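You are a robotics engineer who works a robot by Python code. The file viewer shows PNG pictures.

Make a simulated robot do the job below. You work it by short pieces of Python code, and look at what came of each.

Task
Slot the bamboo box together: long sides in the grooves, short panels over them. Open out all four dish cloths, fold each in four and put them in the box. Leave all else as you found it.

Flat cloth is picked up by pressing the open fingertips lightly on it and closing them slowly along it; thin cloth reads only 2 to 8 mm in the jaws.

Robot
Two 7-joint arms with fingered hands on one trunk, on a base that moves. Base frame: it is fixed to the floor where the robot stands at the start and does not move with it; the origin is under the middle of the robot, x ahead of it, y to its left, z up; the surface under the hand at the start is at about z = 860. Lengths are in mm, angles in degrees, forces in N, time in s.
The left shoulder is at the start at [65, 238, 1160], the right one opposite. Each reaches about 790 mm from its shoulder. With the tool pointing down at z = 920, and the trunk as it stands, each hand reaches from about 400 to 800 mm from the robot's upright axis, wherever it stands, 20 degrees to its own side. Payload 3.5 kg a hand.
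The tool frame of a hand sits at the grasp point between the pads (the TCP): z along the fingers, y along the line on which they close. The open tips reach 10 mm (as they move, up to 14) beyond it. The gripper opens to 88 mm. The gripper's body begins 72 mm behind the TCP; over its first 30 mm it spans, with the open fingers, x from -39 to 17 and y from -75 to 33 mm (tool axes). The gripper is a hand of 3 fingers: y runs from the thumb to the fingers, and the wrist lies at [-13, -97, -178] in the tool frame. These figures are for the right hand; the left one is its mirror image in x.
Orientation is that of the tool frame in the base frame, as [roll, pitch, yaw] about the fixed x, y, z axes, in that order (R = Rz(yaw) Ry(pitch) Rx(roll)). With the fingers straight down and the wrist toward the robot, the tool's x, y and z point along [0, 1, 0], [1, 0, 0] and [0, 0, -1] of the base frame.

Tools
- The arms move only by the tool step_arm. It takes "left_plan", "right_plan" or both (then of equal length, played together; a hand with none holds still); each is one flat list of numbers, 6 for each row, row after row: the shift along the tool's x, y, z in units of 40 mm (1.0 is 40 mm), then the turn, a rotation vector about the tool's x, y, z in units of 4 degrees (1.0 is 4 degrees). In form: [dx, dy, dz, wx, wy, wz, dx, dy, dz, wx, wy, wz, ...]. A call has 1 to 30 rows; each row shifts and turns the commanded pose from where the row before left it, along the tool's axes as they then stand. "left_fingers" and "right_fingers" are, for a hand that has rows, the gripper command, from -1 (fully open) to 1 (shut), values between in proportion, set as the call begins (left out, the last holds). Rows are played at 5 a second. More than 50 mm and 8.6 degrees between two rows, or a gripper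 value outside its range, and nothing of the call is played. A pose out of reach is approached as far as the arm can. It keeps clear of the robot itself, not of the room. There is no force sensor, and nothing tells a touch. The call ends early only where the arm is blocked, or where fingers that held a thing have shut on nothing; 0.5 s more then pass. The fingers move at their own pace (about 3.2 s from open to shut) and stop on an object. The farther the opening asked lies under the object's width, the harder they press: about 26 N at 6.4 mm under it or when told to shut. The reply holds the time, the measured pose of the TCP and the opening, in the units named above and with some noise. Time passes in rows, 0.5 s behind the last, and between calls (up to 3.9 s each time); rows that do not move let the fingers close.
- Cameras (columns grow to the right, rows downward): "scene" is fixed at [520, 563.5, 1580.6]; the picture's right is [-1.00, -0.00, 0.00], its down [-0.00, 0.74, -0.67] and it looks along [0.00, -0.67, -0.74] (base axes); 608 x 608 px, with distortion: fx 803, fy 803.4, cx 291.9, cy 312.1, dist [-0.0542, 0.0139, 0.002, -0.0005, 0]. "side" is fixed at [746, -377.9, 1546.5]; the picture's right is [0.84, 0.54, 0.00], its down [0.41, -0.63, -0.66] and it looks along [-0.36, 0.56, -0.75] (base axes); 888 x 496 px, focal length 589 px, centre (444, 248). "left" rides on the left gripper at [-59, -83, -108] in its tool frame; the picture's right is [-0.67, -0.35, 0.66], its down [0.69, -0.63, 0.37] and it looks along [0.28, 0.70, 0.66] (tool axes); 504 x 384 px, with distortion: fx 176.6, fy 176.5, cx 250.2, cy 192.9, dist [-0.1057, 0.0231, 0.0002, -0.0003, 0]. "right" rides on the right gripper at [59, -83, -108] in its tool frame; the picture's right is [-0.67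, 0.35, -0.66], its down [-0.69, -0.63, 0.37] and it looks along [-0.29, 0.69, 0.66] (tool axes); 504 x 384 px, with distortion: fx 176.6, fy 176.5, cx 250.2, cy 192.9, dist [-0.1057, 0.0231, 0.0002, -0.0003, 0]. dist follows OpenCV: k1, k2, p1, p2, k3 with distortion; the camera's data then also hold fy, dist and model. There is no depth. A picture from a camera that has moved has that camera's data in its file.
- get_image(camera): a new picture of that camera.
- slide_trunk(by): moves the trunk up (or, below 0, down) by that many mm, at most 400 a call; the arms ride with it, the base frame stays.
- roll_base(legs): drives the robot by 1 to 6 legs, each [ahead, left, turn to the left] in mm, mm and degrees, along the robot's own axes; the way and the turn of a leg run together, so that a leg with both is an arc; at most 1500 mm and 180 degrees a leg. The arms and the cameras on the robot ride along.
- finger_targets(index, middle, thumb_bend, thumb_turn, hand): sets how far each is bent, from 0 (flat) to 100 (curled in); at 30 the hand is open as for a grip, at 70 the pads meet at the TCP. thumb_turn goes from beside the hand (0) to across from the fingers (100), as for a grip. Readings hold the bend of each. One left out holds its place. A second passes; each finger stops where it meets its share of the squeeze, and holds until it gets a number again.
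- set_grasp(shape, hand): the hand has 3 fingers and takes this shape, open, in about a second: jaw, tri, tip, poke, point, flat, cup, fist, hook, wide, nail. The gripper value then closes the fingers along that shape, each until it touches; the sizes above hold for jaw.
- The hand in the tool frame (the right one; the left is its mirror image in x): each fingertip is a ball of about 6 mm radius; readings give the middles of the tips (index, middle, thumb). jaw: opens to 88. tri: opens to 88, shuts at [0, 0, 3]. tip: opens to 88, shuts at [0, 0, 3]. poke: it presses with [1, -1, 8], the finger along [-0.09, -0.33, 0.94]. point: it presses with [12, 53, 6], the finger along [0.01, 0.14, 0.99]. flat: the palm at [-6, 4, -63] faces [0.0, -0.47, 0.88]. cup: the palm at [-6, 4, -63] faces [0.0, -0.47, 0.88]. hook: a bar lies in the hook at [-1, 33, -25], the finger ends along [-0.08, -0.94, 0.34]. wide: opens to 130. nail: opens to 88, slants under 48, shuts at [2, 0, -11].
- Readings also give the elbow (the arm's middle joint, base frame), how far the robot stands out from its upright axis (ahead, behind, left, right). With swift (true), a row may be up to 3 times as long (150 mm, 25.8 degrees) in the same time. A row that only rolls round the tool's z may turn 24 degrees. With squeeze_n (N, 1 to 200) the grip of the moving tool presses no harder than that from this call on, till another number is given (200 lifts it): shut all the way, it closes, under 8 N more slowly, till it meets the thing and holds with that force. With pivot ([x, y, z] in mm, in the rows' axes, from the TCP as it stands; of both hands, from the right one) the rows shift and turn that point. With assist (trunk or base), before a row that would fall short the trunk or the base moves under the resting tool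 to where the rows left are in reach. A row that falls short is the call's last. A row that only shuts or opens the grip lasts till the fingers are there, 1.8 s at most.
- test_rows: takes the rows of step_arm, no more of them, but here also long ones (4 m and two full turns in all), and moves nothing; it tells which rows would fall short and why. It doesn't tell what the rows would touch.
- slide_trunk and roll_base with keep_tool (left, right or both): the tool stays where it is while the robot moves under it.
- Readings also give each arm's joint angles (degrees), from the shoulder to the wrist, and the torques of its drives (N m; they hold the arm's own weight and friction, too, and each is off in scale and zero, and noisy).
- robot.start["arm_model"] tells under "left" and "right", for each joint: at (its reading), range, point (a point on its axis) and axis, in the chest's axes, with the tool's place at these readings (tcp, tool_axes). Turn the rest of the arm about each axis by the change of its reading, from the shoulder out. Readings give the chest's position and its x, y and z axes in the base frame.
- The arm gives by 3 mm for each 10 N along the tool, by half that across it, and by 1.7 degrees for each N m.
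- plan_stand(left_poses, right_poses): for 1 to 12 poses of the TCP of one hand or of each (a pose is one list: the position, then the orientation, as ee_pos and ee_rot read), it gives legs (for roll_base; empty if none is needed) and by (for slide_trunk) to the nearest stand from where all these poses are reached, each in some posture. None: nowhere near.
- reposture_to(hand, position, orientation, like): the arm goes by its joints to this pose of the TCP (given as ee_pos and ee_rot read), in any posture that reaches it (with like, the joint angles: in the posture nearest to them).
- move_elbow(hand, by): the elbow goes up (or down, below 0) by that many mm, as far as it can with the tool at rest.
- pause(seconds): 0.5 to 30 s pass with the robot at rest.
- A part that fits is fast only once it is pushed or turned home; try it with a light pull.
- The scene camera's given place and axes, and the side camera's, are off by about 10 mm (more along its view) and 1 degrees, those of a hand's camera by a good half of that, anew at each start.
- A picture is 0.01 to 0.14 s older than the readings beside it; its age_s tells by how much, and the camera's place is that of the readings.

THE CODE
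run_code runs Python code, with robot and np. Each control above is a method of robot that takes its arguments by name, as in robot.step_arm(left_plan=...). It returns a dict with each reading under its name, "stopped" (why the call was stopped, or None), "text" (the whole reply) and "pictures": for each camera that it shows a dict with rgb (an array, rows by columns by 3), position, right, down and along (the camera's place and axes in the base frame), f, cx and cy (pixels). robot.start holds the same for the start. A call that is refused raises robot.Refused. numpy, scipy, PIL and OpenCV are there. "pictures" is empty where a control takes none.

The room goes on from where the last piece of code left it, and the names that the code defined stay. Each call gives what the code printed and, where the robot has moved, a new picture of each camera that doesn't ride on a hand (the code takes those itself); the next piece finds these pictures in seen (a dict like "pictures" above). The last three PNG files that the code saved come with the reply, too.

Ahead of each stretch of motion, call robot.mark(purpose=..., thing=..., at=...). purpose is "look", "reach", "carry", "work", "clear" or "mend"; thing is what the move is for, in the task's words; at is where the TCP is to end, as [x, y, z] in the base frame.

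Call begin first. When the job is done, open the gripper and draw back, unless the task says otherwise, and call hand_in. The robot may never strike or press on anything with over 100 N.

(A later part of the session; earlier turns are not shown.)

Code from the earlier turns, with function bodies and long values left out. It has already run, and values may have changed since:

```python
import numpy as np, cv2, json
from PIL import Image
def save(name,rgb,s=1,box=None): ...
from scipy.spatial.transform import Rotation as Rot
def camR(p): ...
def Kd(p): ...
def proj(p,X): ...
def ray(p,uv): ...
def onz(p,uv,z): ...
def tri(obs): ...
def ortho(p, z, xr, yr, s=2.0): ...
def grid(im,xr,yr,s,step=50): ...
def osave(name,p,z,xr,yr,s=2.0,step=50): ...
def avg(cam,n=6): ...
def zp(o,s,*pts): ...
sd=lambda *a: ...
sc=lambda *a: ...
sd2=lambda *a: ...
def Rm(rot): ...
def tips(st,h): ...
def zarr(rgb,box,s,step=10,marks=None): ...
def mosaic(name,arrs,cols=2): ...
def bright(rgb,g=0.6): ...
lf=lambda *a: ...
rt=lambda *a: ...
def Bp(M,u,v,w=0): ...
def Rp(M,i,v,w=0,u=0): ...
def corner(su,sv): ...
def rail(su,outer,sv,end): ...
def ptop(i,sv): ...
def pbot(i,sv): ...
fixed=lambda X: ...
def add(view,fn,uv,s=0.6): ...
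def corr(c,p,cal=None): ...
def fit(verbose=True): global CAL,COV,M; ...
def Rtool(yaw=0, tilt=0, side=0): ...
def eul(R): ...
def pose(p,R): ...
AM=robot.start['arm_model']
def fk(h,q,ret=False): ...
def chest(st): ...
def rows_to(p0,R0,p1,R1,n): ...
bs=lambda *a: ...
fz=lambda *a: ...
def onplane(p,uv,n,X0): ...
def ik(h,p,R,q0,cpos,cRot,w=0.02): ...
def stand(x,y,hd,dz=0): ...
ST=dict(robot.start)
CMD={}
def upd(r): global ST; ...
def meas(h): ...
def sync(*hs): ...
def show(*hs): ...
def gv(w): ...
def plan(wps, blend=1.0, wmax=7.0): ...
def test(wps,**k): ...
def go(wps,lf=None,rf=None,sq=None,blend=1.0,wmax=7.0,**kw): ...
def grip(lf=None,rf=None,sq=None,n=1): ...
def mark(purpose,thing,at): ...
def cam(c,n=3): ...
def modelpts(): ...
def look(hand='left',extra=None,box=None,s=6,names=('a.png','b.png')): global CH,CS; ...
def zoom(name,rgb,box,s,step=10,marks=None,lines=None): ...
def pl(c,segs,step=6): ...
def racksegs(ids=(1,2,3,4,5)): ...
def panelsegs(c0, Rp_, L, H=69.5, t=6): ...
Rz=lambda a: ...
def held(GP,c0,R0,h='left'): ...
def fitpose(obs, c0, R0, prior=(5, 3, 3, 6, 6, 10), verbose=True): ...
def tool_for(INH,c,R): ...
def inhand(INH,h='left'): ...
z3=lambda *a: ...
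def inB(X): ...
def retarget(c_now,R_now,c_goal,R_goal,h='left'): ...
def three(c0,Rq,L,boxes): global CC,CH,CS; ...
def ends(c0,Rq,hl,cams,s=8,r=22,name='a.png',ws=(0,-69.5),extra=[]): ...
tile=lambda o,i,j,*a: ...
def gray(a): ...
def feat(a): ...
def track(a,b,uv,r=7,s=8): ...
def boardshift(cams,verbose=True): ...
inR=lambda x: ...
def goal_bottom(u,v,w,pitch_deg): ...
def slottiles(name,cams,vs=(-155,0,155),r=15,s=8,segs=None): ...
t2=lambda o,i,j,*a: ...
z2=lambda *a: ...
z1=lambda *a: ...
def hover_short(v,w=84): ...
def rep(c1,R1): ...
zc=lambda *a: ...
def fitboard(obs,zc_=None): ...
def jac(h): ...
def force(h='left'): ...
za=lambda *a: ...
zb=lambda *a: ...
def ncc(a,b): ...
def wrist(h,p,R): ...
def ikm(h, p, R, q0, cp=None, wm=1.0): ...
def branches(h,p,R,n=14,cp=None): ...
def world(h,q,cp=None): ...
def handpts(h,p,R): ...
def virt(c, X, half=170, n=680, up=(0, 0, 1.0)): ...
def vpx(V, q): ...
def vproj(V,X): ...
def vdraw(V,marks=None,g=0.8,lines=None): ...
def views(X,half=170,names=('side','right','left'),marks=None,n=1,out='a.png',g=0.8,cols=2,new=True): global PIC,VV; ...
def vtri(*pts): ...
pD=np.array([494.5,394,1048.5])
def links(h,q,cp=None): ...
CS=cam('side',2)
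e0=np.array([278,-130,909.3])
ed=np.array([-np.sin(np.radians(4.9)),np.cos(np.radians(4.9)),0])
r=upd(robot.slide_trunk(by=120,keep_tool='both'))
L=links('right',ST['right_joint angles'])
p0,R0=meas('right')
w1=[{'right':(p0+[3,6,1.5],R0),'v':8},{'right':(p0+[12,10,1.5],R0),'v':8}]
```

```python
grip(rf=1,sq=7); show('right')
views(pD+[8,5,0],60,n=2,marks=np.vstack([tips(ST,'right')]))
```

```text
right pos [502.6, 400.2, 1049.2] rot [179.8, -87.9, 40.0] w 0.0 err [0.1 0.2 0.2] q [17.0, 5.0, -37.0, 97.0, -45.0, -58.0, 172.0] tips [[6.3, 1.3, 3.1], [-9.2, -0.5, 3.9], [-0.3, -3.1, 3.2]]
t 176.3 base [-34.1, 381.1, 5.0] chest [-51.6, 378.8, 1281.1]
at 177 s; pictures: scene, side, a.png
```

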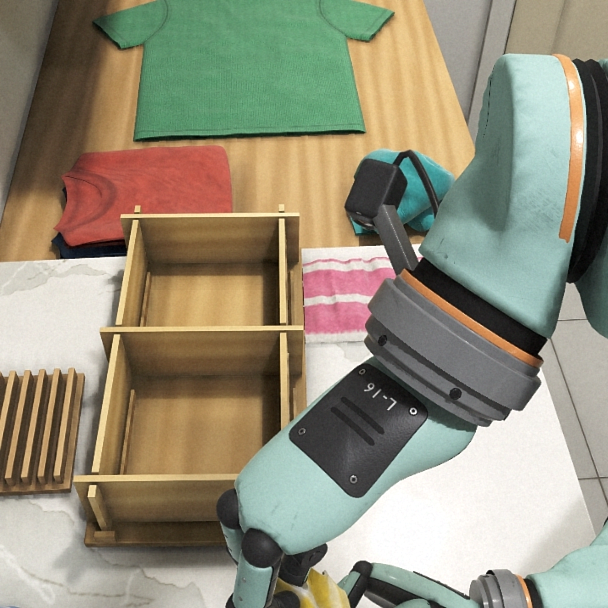

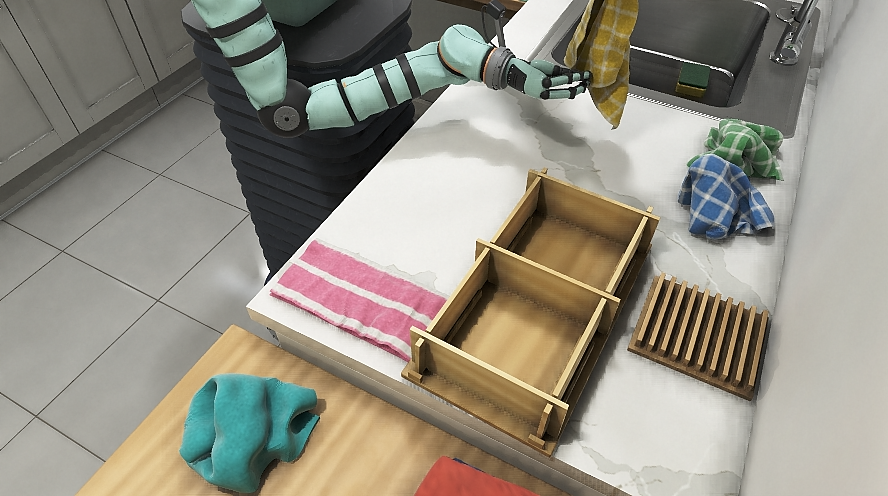

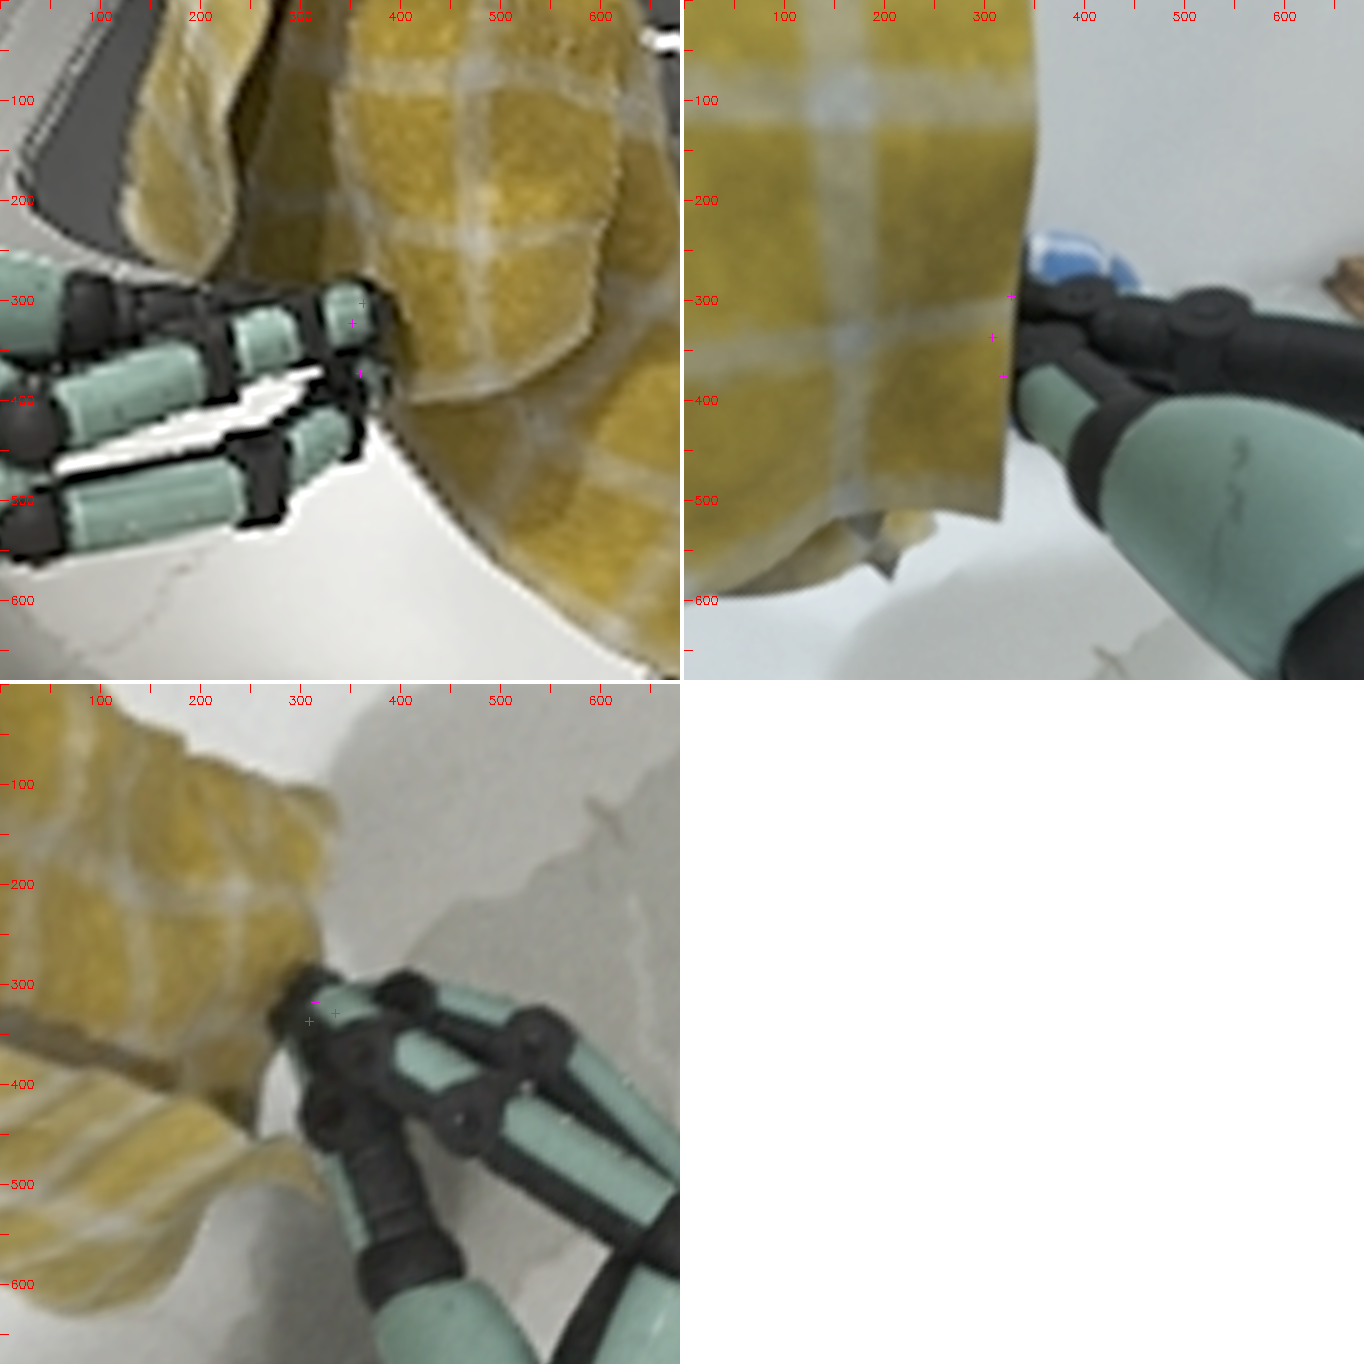

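```python
mark('mend','yellow dish cloth',meas('right')[0])
grip(rf=gv(32)); show('right')
views(pD+[8,5,0],60,n=2,marks=np.vstack([tips(ST,'right')]))
```

```text
right pos [502.6, 400.2, 1049.2] rot [179.8, -87.9, 40.0] w 29.4 err [0.1 0.2 0.2] q [17.0, 5.0, -37.0, 97.0, -45.0, -58.0, 172.0] tips [[5.2, 21.6, 4.1], [-9.7, 22.1, 2.4], [0.2, -21.9, 3.0]]
t 178.6 base [-34.1, 381.1, 5.0] chest [-51.6, 378.8, 1281.1]
at 181 s; pictures: scene, side, a.png
```

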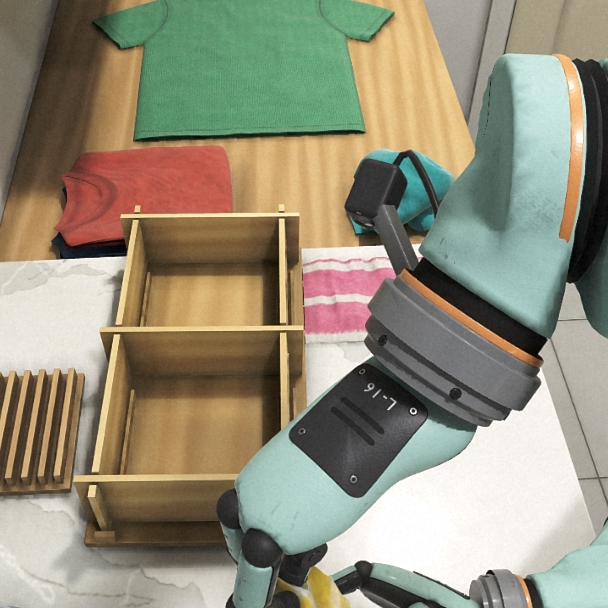

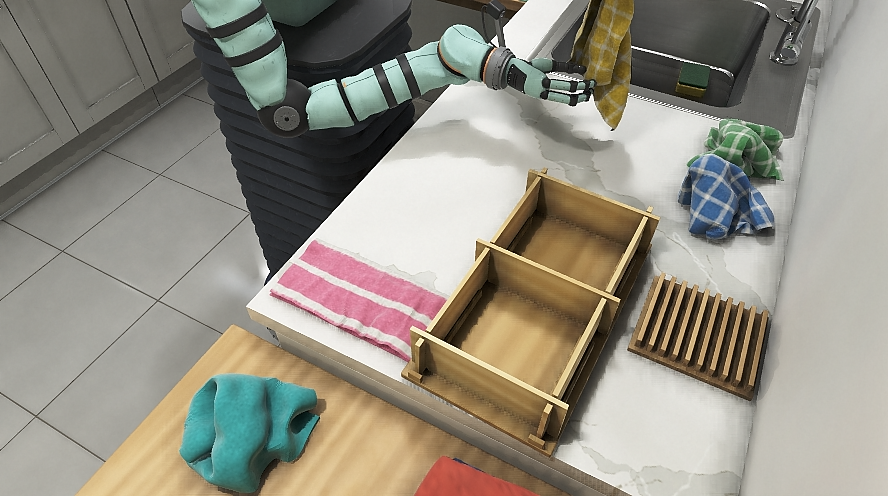

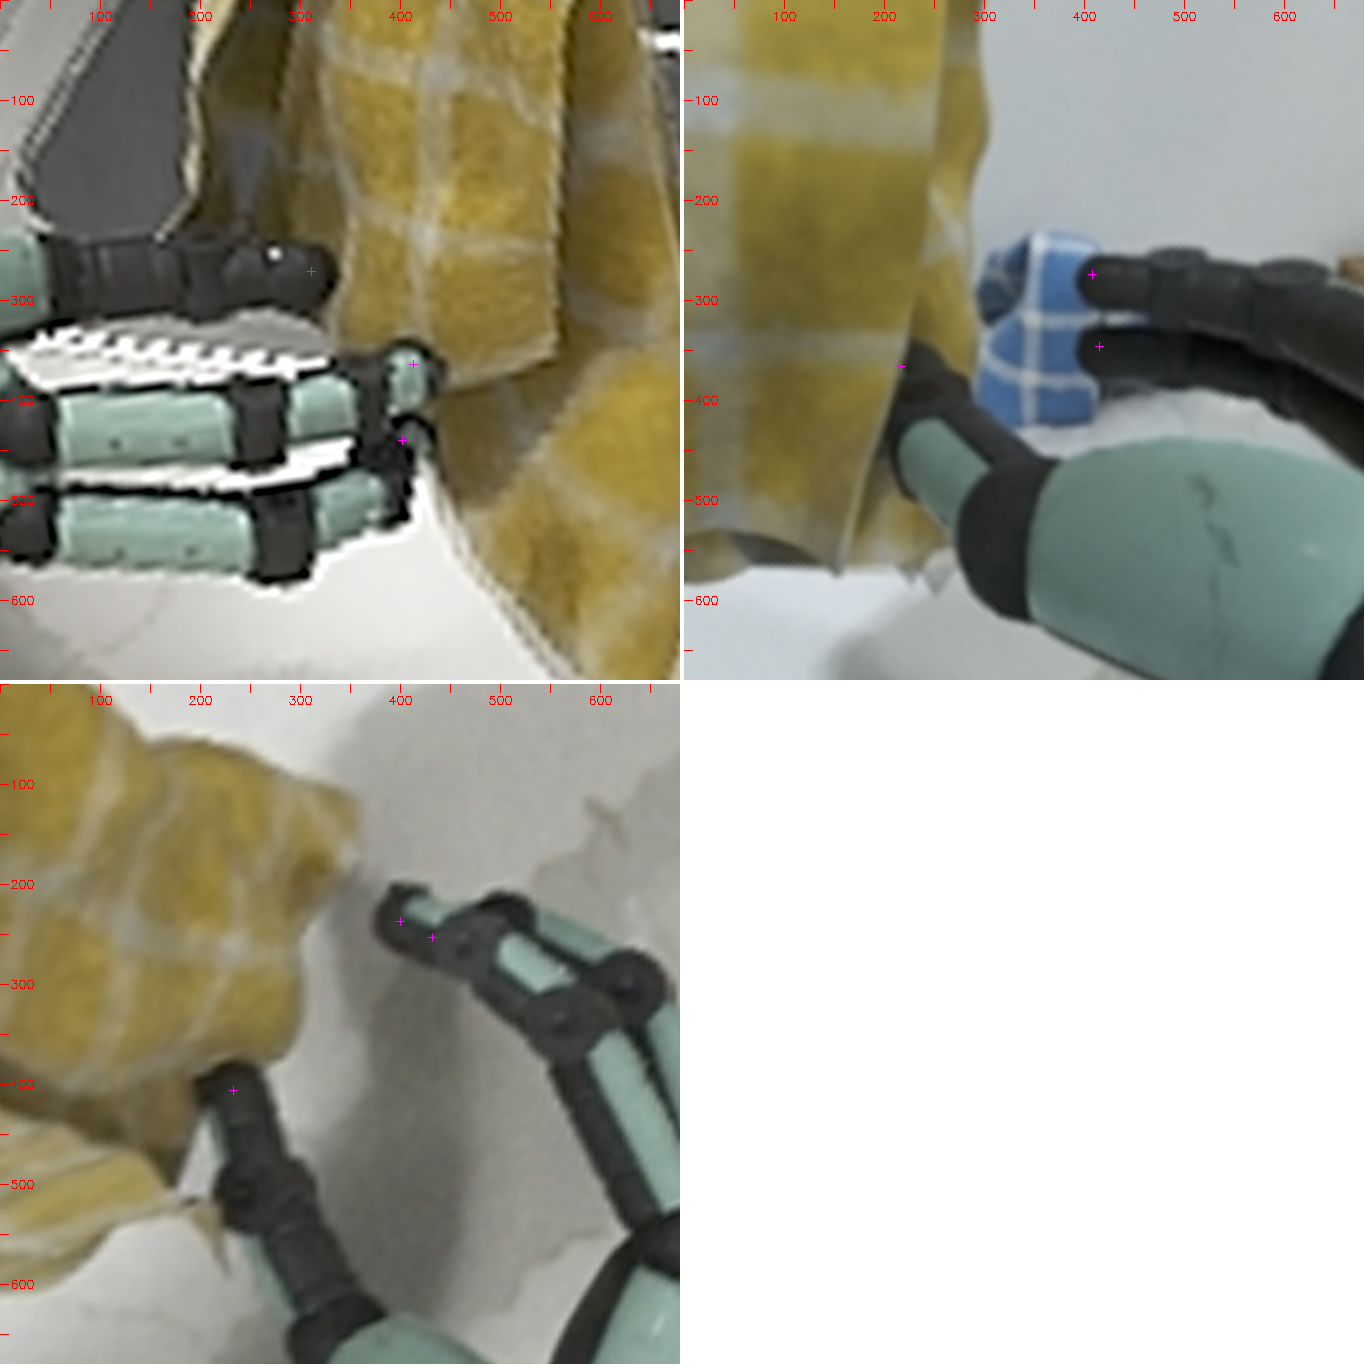

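```python
p0,R0=CMD['right']
w1=[{'right':(p0+[-23,0,0],R0),'v':12}]
if test(w1):
    go(w1); show('right')
    views(pD+[0,5,0],60,n=2,marks=np.vstack([tips(ST,'right')])); print(tips(ST,'right').round(1))
```

```text
3 rows: every row is in reach
right pos [479.8, 400.0, 1049.1] rot [179.9, -87.9, 40.0] w 29.8 err [0.3 0.  0.1] q [14.0, 5.0, -39.0, 101.0, -46.0, -59.0, 171.0] tips [[5.2, 21.6, 4.1], [-9.7, 22.1, 2.4], [0.2, -21.9, 3.0]]
t 181.7 base [-34.1, 381.1, 5.0] chest [-51.6, 378.8, 1281.1]
[[ 496.9  386.2 1054.1]
 [ 495.5  384.4 1039.3]
 [ 468.1  418.7 1049.2]]
at 183 s; pictures: scene, side, a.png
```

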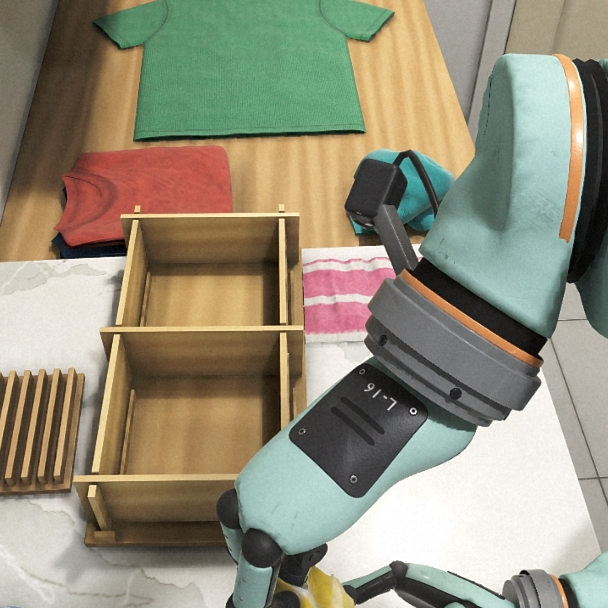

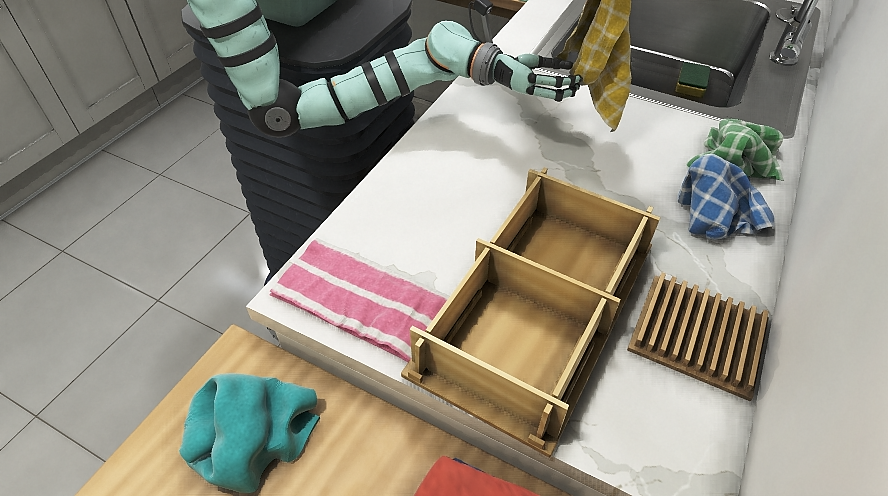

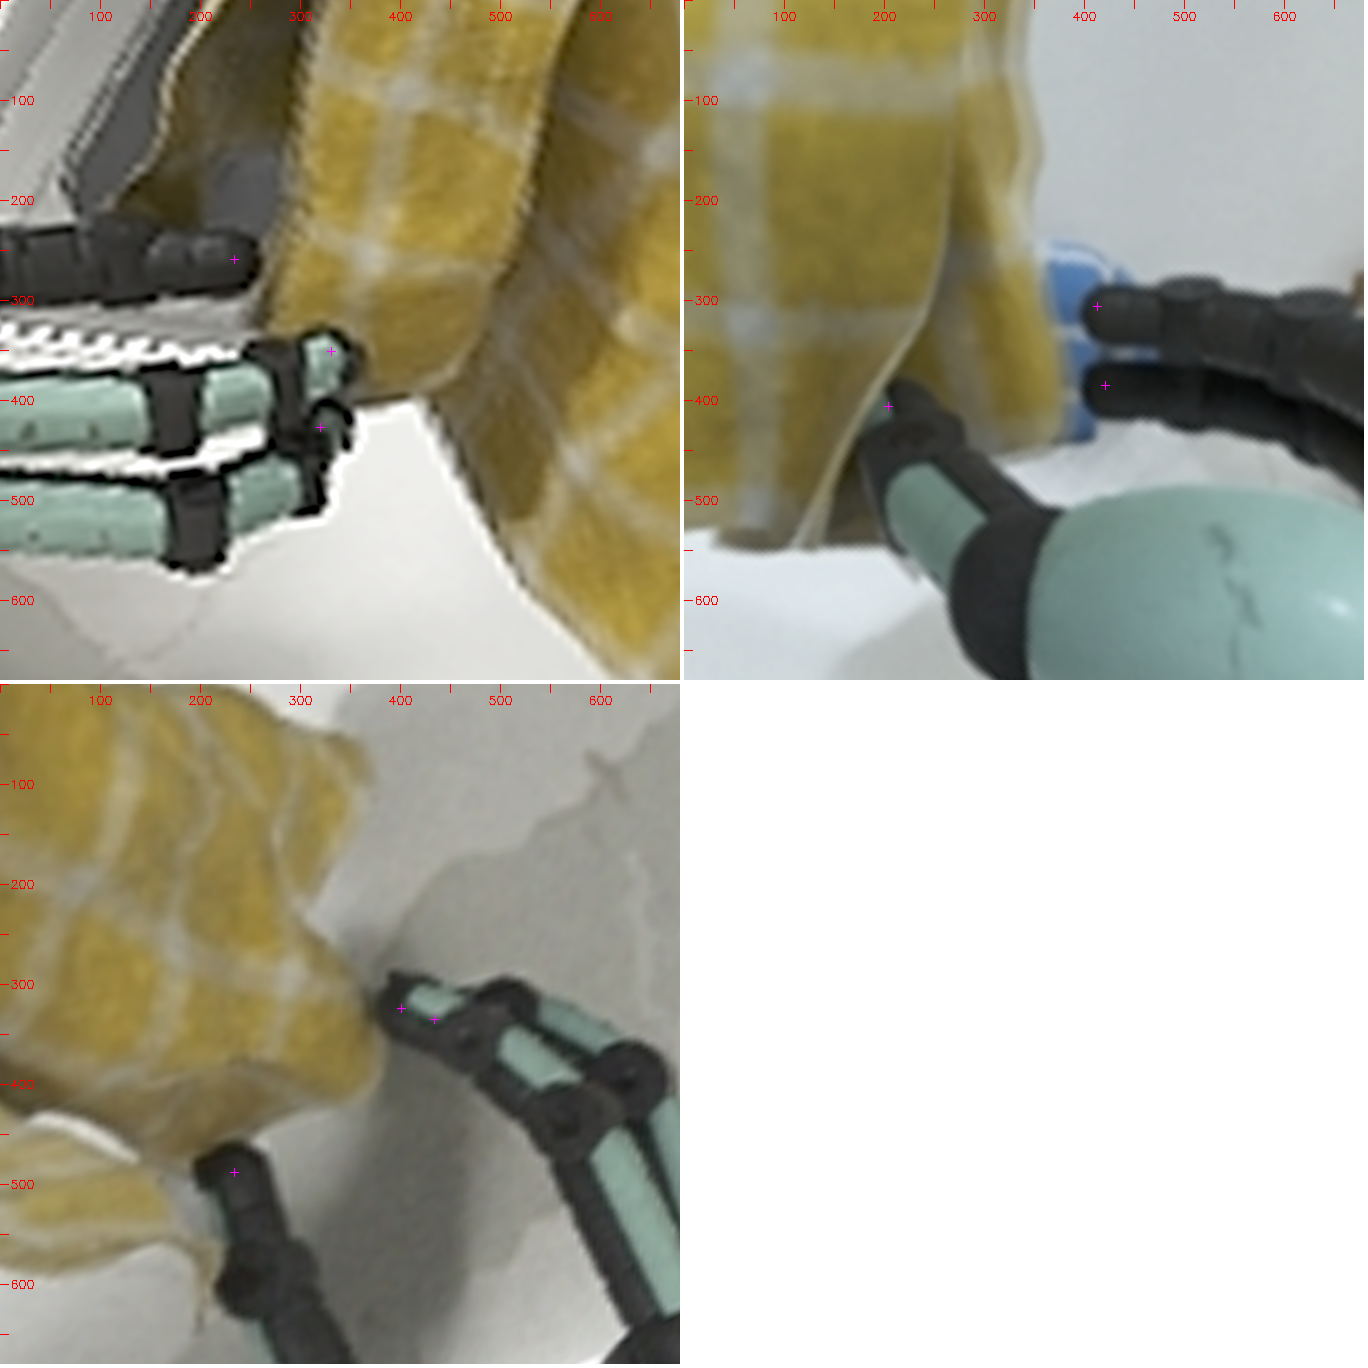

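```python
views([490,415,1110],130,names=('side','right','left','scene'),n=4,g=0.6)
a=zoom(None,bright(PIC['left']['rgb'],0.55),(250,200,400,330),8); Image.fromarray(a).save('b.png')
a=zoom(None,bright(PIC['right']['rgb'],0.55),(90,130,290,290),6); Image.fromarray(a).save('c.png')
```

```text
at 183 s; pictures: a.png, b.png, c.png
```

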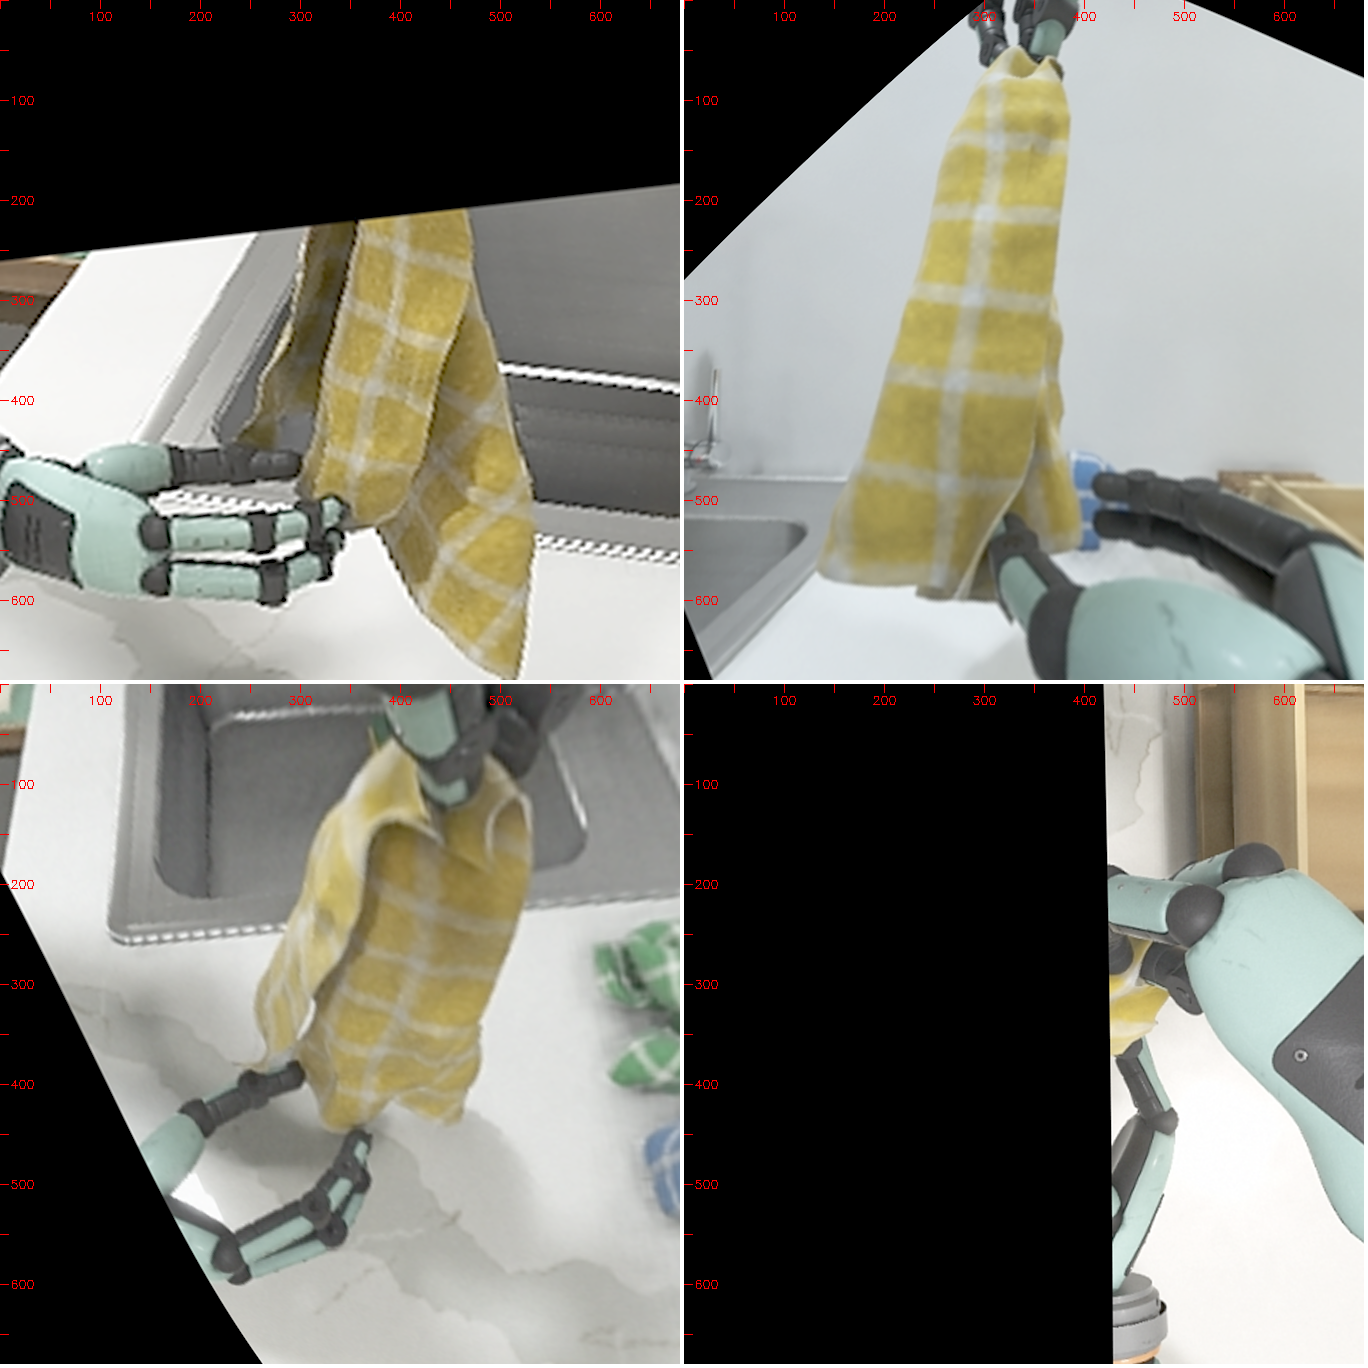

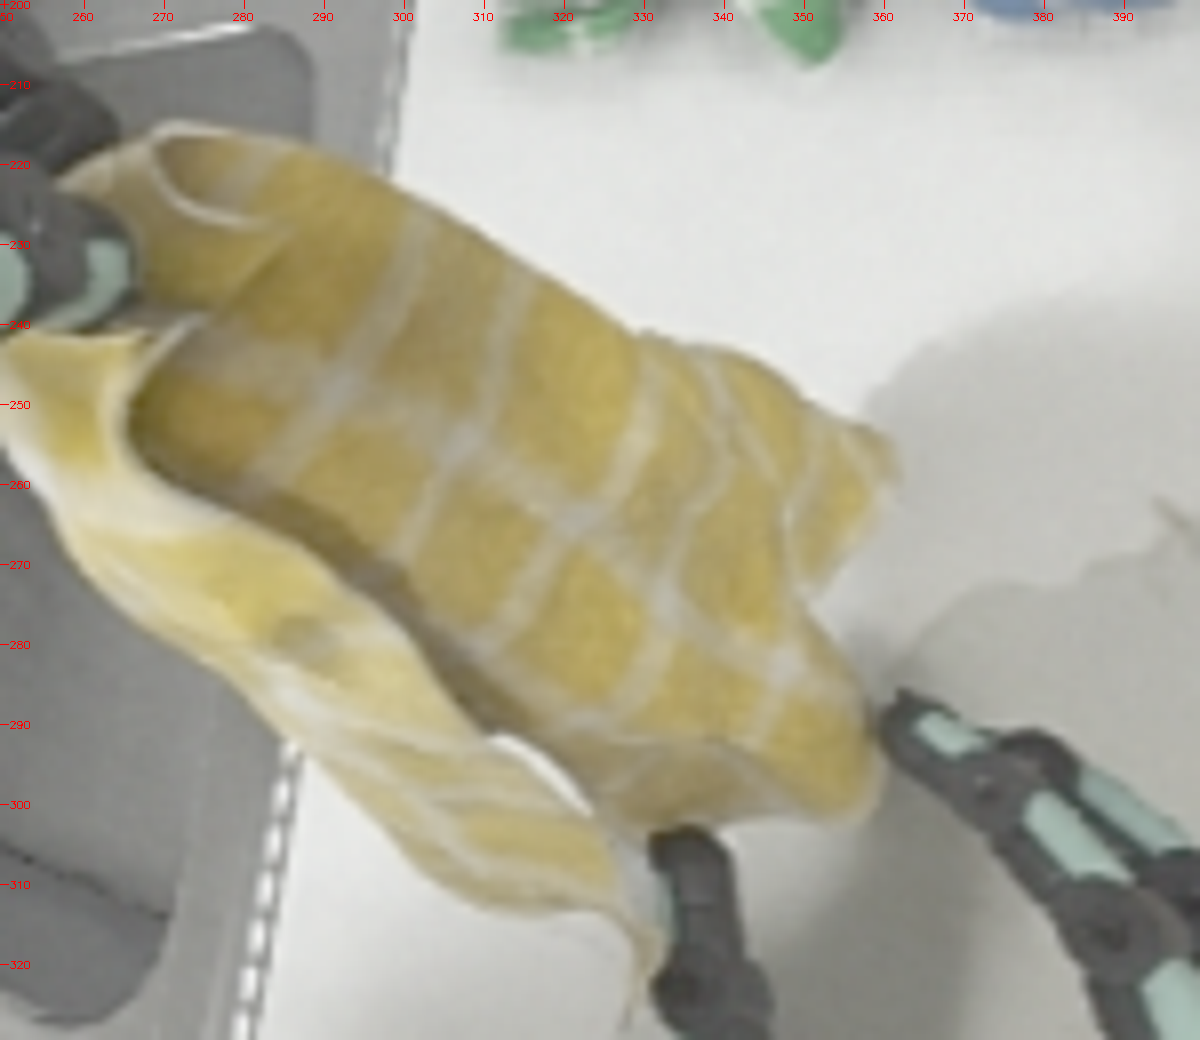

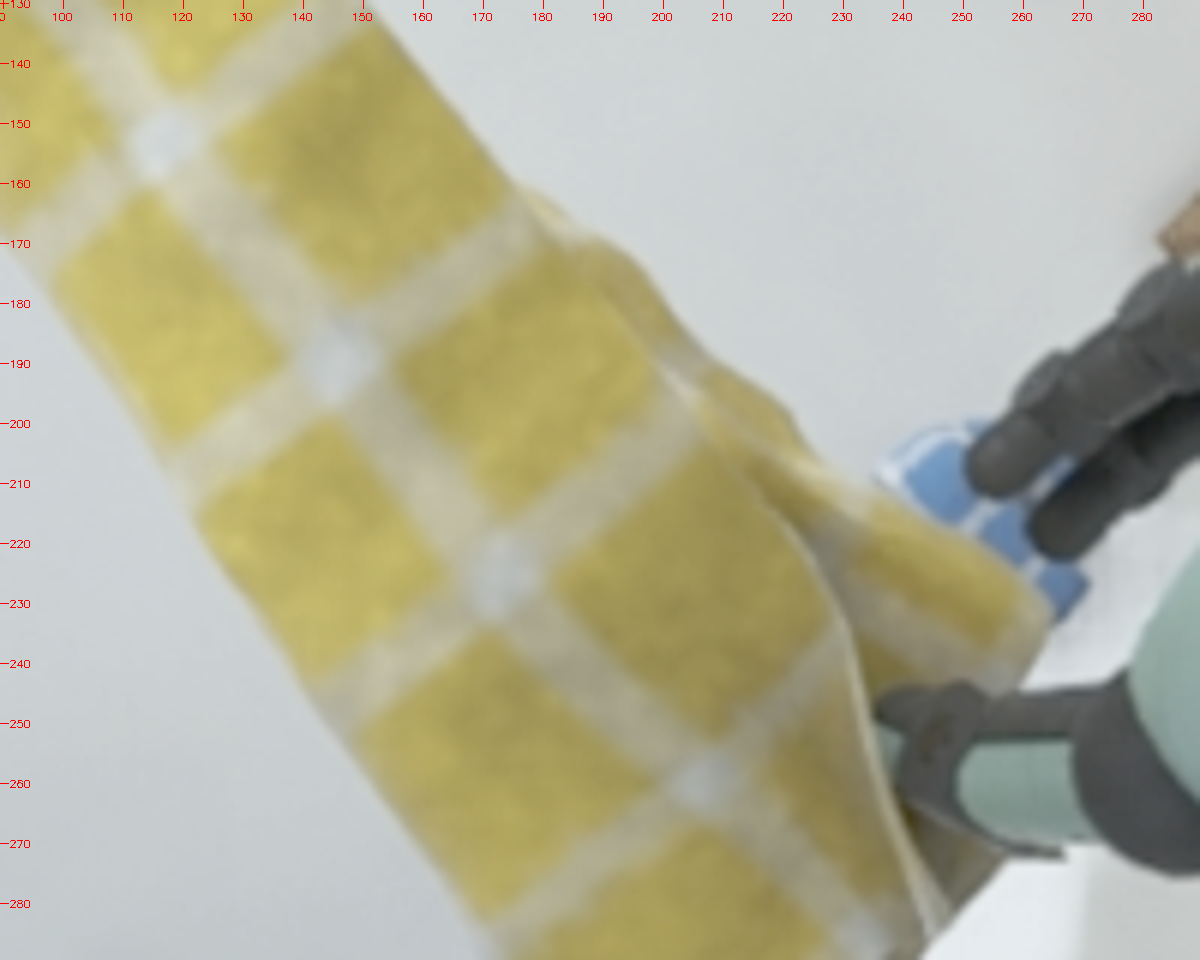

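```python
def simpath(wps,hs=None,**k):
    # rough elbow/wrist heights along a path (own IK, nearest posture)
    out,path,N=plan(wps,**k); res={}
    for h in hs or path:
        q=np.array(ST[h+'_joint angles'],float); zs=[]
        for p_,R_ in path[h][1::2]+[path[h][-1]]:
            q,e=ik(h,p_,R_,q,*chest(ST)); L=links(h,q); zs.append(np.r_[L[3],L[5],e])
        zs=np.array(zs); i=zs[:,2].argmin(); print(h,'lowest elbow',zs[i,:3].round(),'min wrist z',zs[:,5].min().round(),'max err',zs[:,6].max().round(1),'end q',q.round())
p0,R0=CMD['right']
LH=(np.array([500,430,1260.]),Rtool(-45,10)); RRr=Rtool(5,0,85)
w1=[{'right':(p0+[-35,-35,5],Rtool(-40,0,87)),'v':25},{'left':LH,'right':([470,345,1085],RRr),'w':7}]
simpath(w1)
if test(w1+[{'right':([475,430,1085],RRr)},{'left':([500,540,1200],Rtool(-10,0)),'right':([500,345,1200],Rtool(0,0,0))}]):
    mark('mend','yellow dish cloth',[470,345,1085])
    go(w1); show()
```

```text
left lowest elbow [ 256.  746. 1327.] min wrist z 1392.0 max err 0.0 end q [ 87.  43. -54.  89. 102. -74.  36.]
right lowest elbow [ 91. 129. 989.] min wrist z 1045.0 max err 0.0 end q [ 34.  52. -49. 100. -21.   7. 162.]
31 rows: every row is in reach
left pos [499.5, 429.6, 1261.2] rot [169.8, 0.3, 45.0] w 0.0 err [-0.5 -0.4  1.2] q [88.0, 44.0, -55.0, 90.0, 103.0, -74.0, 37.0] tips [[-4.8, 5.2, 3.6], [8.9, 4.7, 4.0], [1.2, -7.2, 2.3]]
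right pos [470.6, 344.4, 1085.0] rot [-177.5, -85.3, 92.4] w 29.8 err [ 0.6 -0.6  0. ] q [36.0, 54.0, -51.0, 102.0, -1.0, 7.0, 144.0] tips [[5.2, 21.6, 4.1], [-9.7, 22.1, 2.4], [0.2, -21.9, 3.0]]
t 187.1 base [-34.1, 381.1, 5.0] chest [-50.9, 378.5, 1280.4]
at 187 s; pictures: scene, side
```

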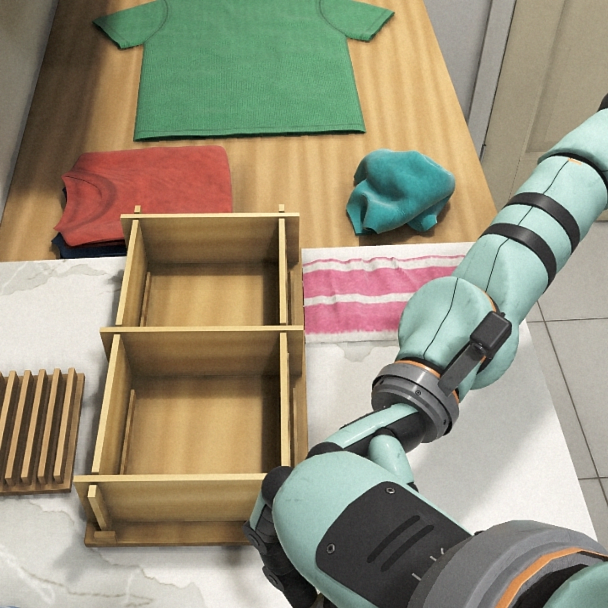

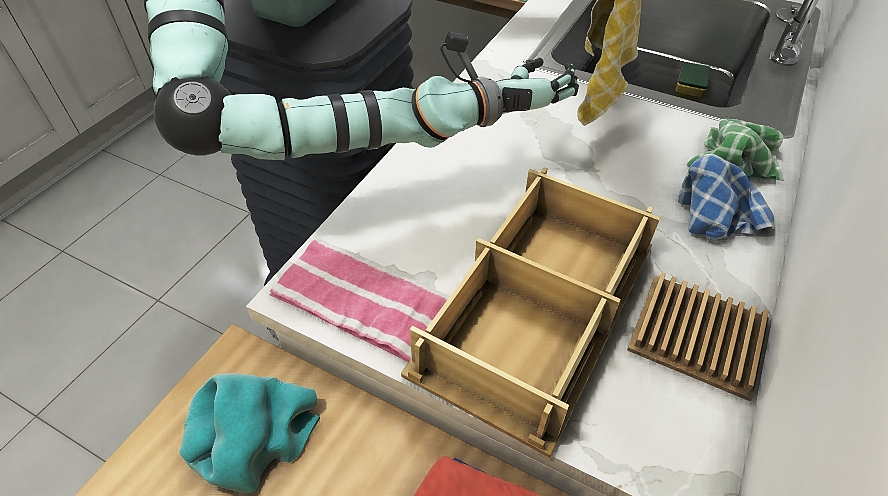

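```python
views([480,420,1085],85,n=2,marks=np.vstack([tips(ST,'right')]))
```

```text
at 189 s; pictures: a.png
```

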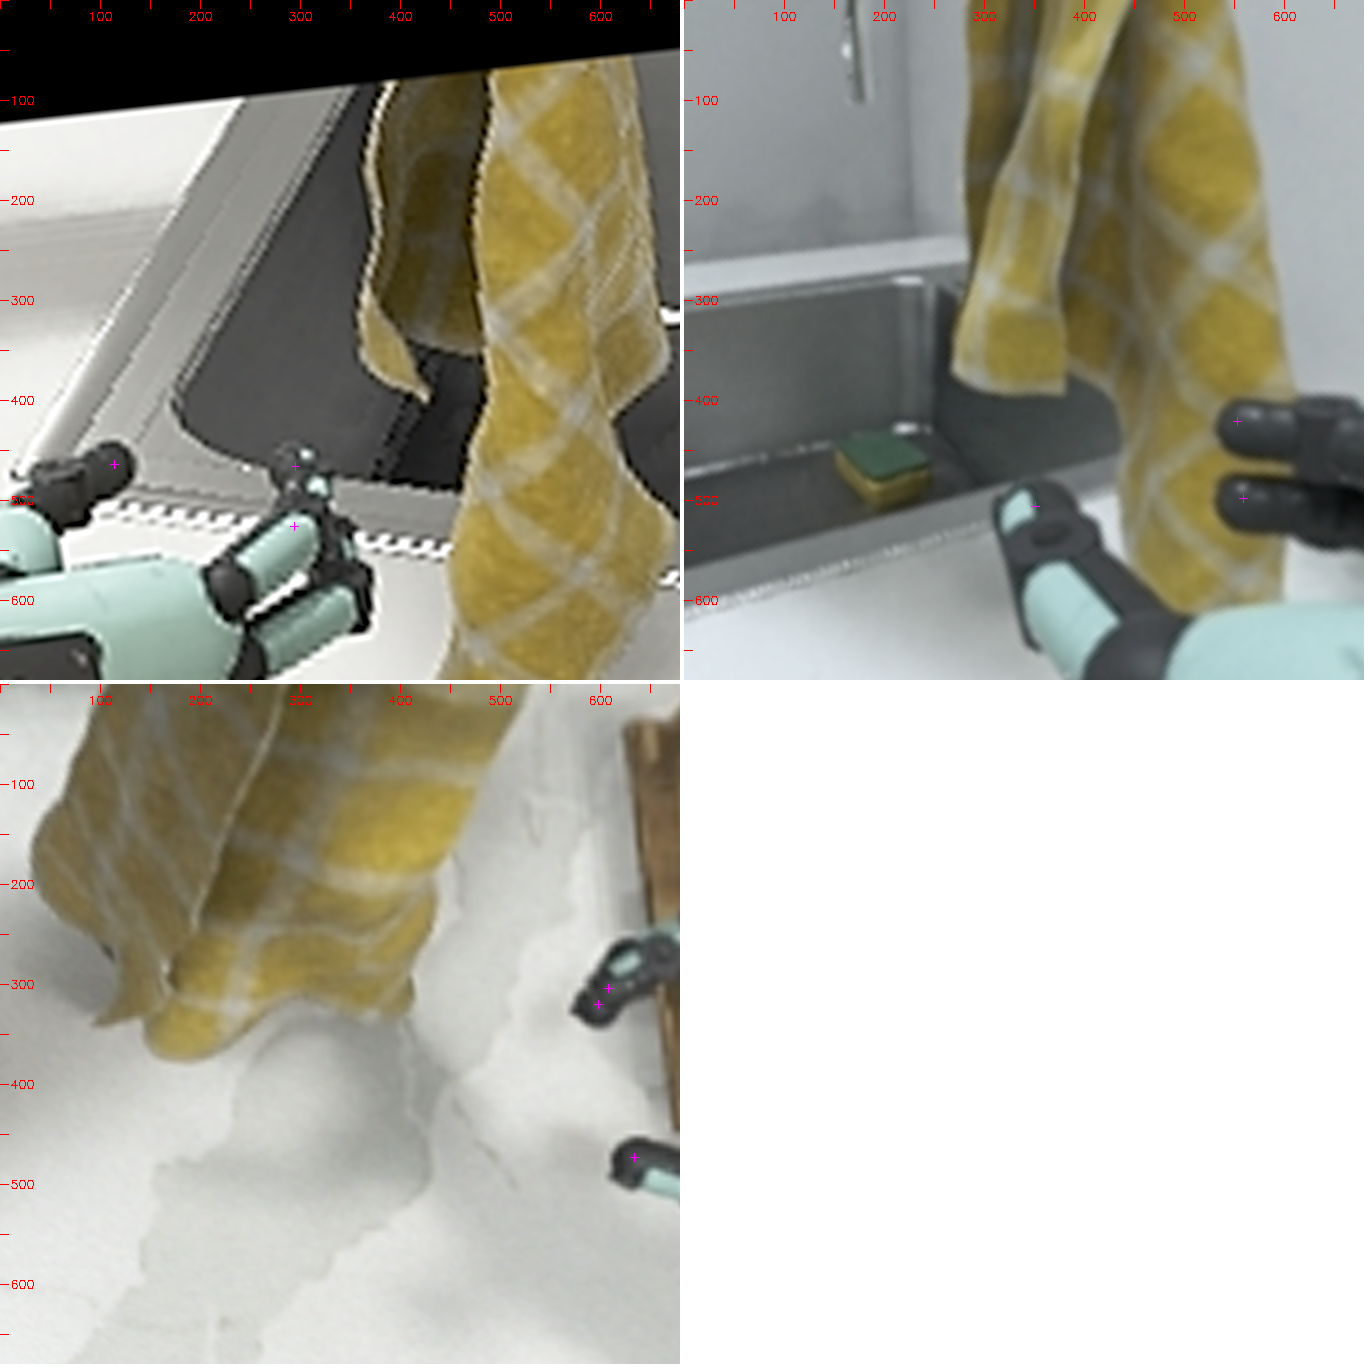

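```python
print('D',vtri((0,(428,399)),(1,(381,392))),vtri((0,(428,399)),(1,(381,392)),(2,(300,308))))
print('cross',vtri((1,(305,290)),(2,(238,312))),vtri((0,(365,300)),(1,(305,290))))
print('edge at stripe',vtri((0,(383,315)),(1,(375,305))))
print('bottom stripe',vtri((0,(372,368)),(1,(295,388))),vtri((1,(295,388)),(2,(235,345))))
print('lobe left silhouette', vtri((0,(488,400)),(1,(440,400))))
print('lobe cross', vtri((0,(590,228)),(1,(535,258))), vtri((0,(495,330)),(1,(455,400))))
```

```text
D (array([ 498.8,  434.3, 1062.9]), [[-0.1, 0.4], [-0.4, -0.2]]) (array([ 497.3,  429.3, 1064.9]), [[-2.1, 0.5], [0.1, -0.7], [-1.6, 0.7]])
cross (array([ 482.5,  446.3, 1091.3]), [[0.4, -0.9], [1.0, 0.5]]) (array([ 479.8,  439. , 1090.1]), [[0.1, -2.2], [2.5, 0.7]])
edge at stripe (array([ 490.6,  422.2, 1092.5]), [[-0.0, 0.2], [-0.2, -0.1]])
bottom stripe (array([ 479. ,  449.5, 1061.1]), [[0.0, -0.0], [0.0, 0.0]]) (array([ 480.9,  445.7, 1063.5]), [[1.0, -2.5], [2.5, 1.2]])
lobe left silhouette (array([ 515.2,  431.7, 1062.6]), [[-0.8, 3.0], [-2.9, -1.4]])
lobe cross (array([ 541.3,  432.2, 1107.9]), [[-1.3, 8.2], [-7.5, -3.2]]) (array([ 516.2,  430.5, 1072.8]), [[-2.9, 9.5], [-9.2, -4.8]])
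at 189 s; pictures: none, as the robot has not moved
```

```python
print('lobe centre',vtri((0,(548,400)),(1,(520,400))))
RRr=Rtool(8,0,88); pD=np.array([490,437.5,1079.])
w1=[{'right':(pD-40*RRr[:,2]+[-3,0,0],RRr),'v':25},{'right':(pD-1*RRr[:,2],RRr),'v':12}]
if test(w1):
    mark('reach','yellow dish cloth',pD)
    go(w1,rf=gv(22)); show('right')
    views(pD,60,n=2,marks=np.vstack([tips(ST,'right')]))
```

```text
lobe centre (array([ 533.4,  420.6, 1067.6]), [[-1.8, 5.6], [-5.3, -2.7]])
7 rows: every row is in reach
right pos [490.7, 436.5, 1079.1] rot [179.9, -88.2, 98.1] w 22.2 err [ 0.6 -0.   0.1] q [43.0, 38.0, -55.0, 89.0, -1.0, 7.0, 142.0] tips [[5.9, 17.7, 2.5], [-9.0, 17.1, 3.2], [0.3, -16.8, 3.4]]
t 191.6 base [-34.1, 381.1, 5.0] chest [-50.7, 379.2, 1280.4]
at 192 s; pictures: scene, side, a.png
```

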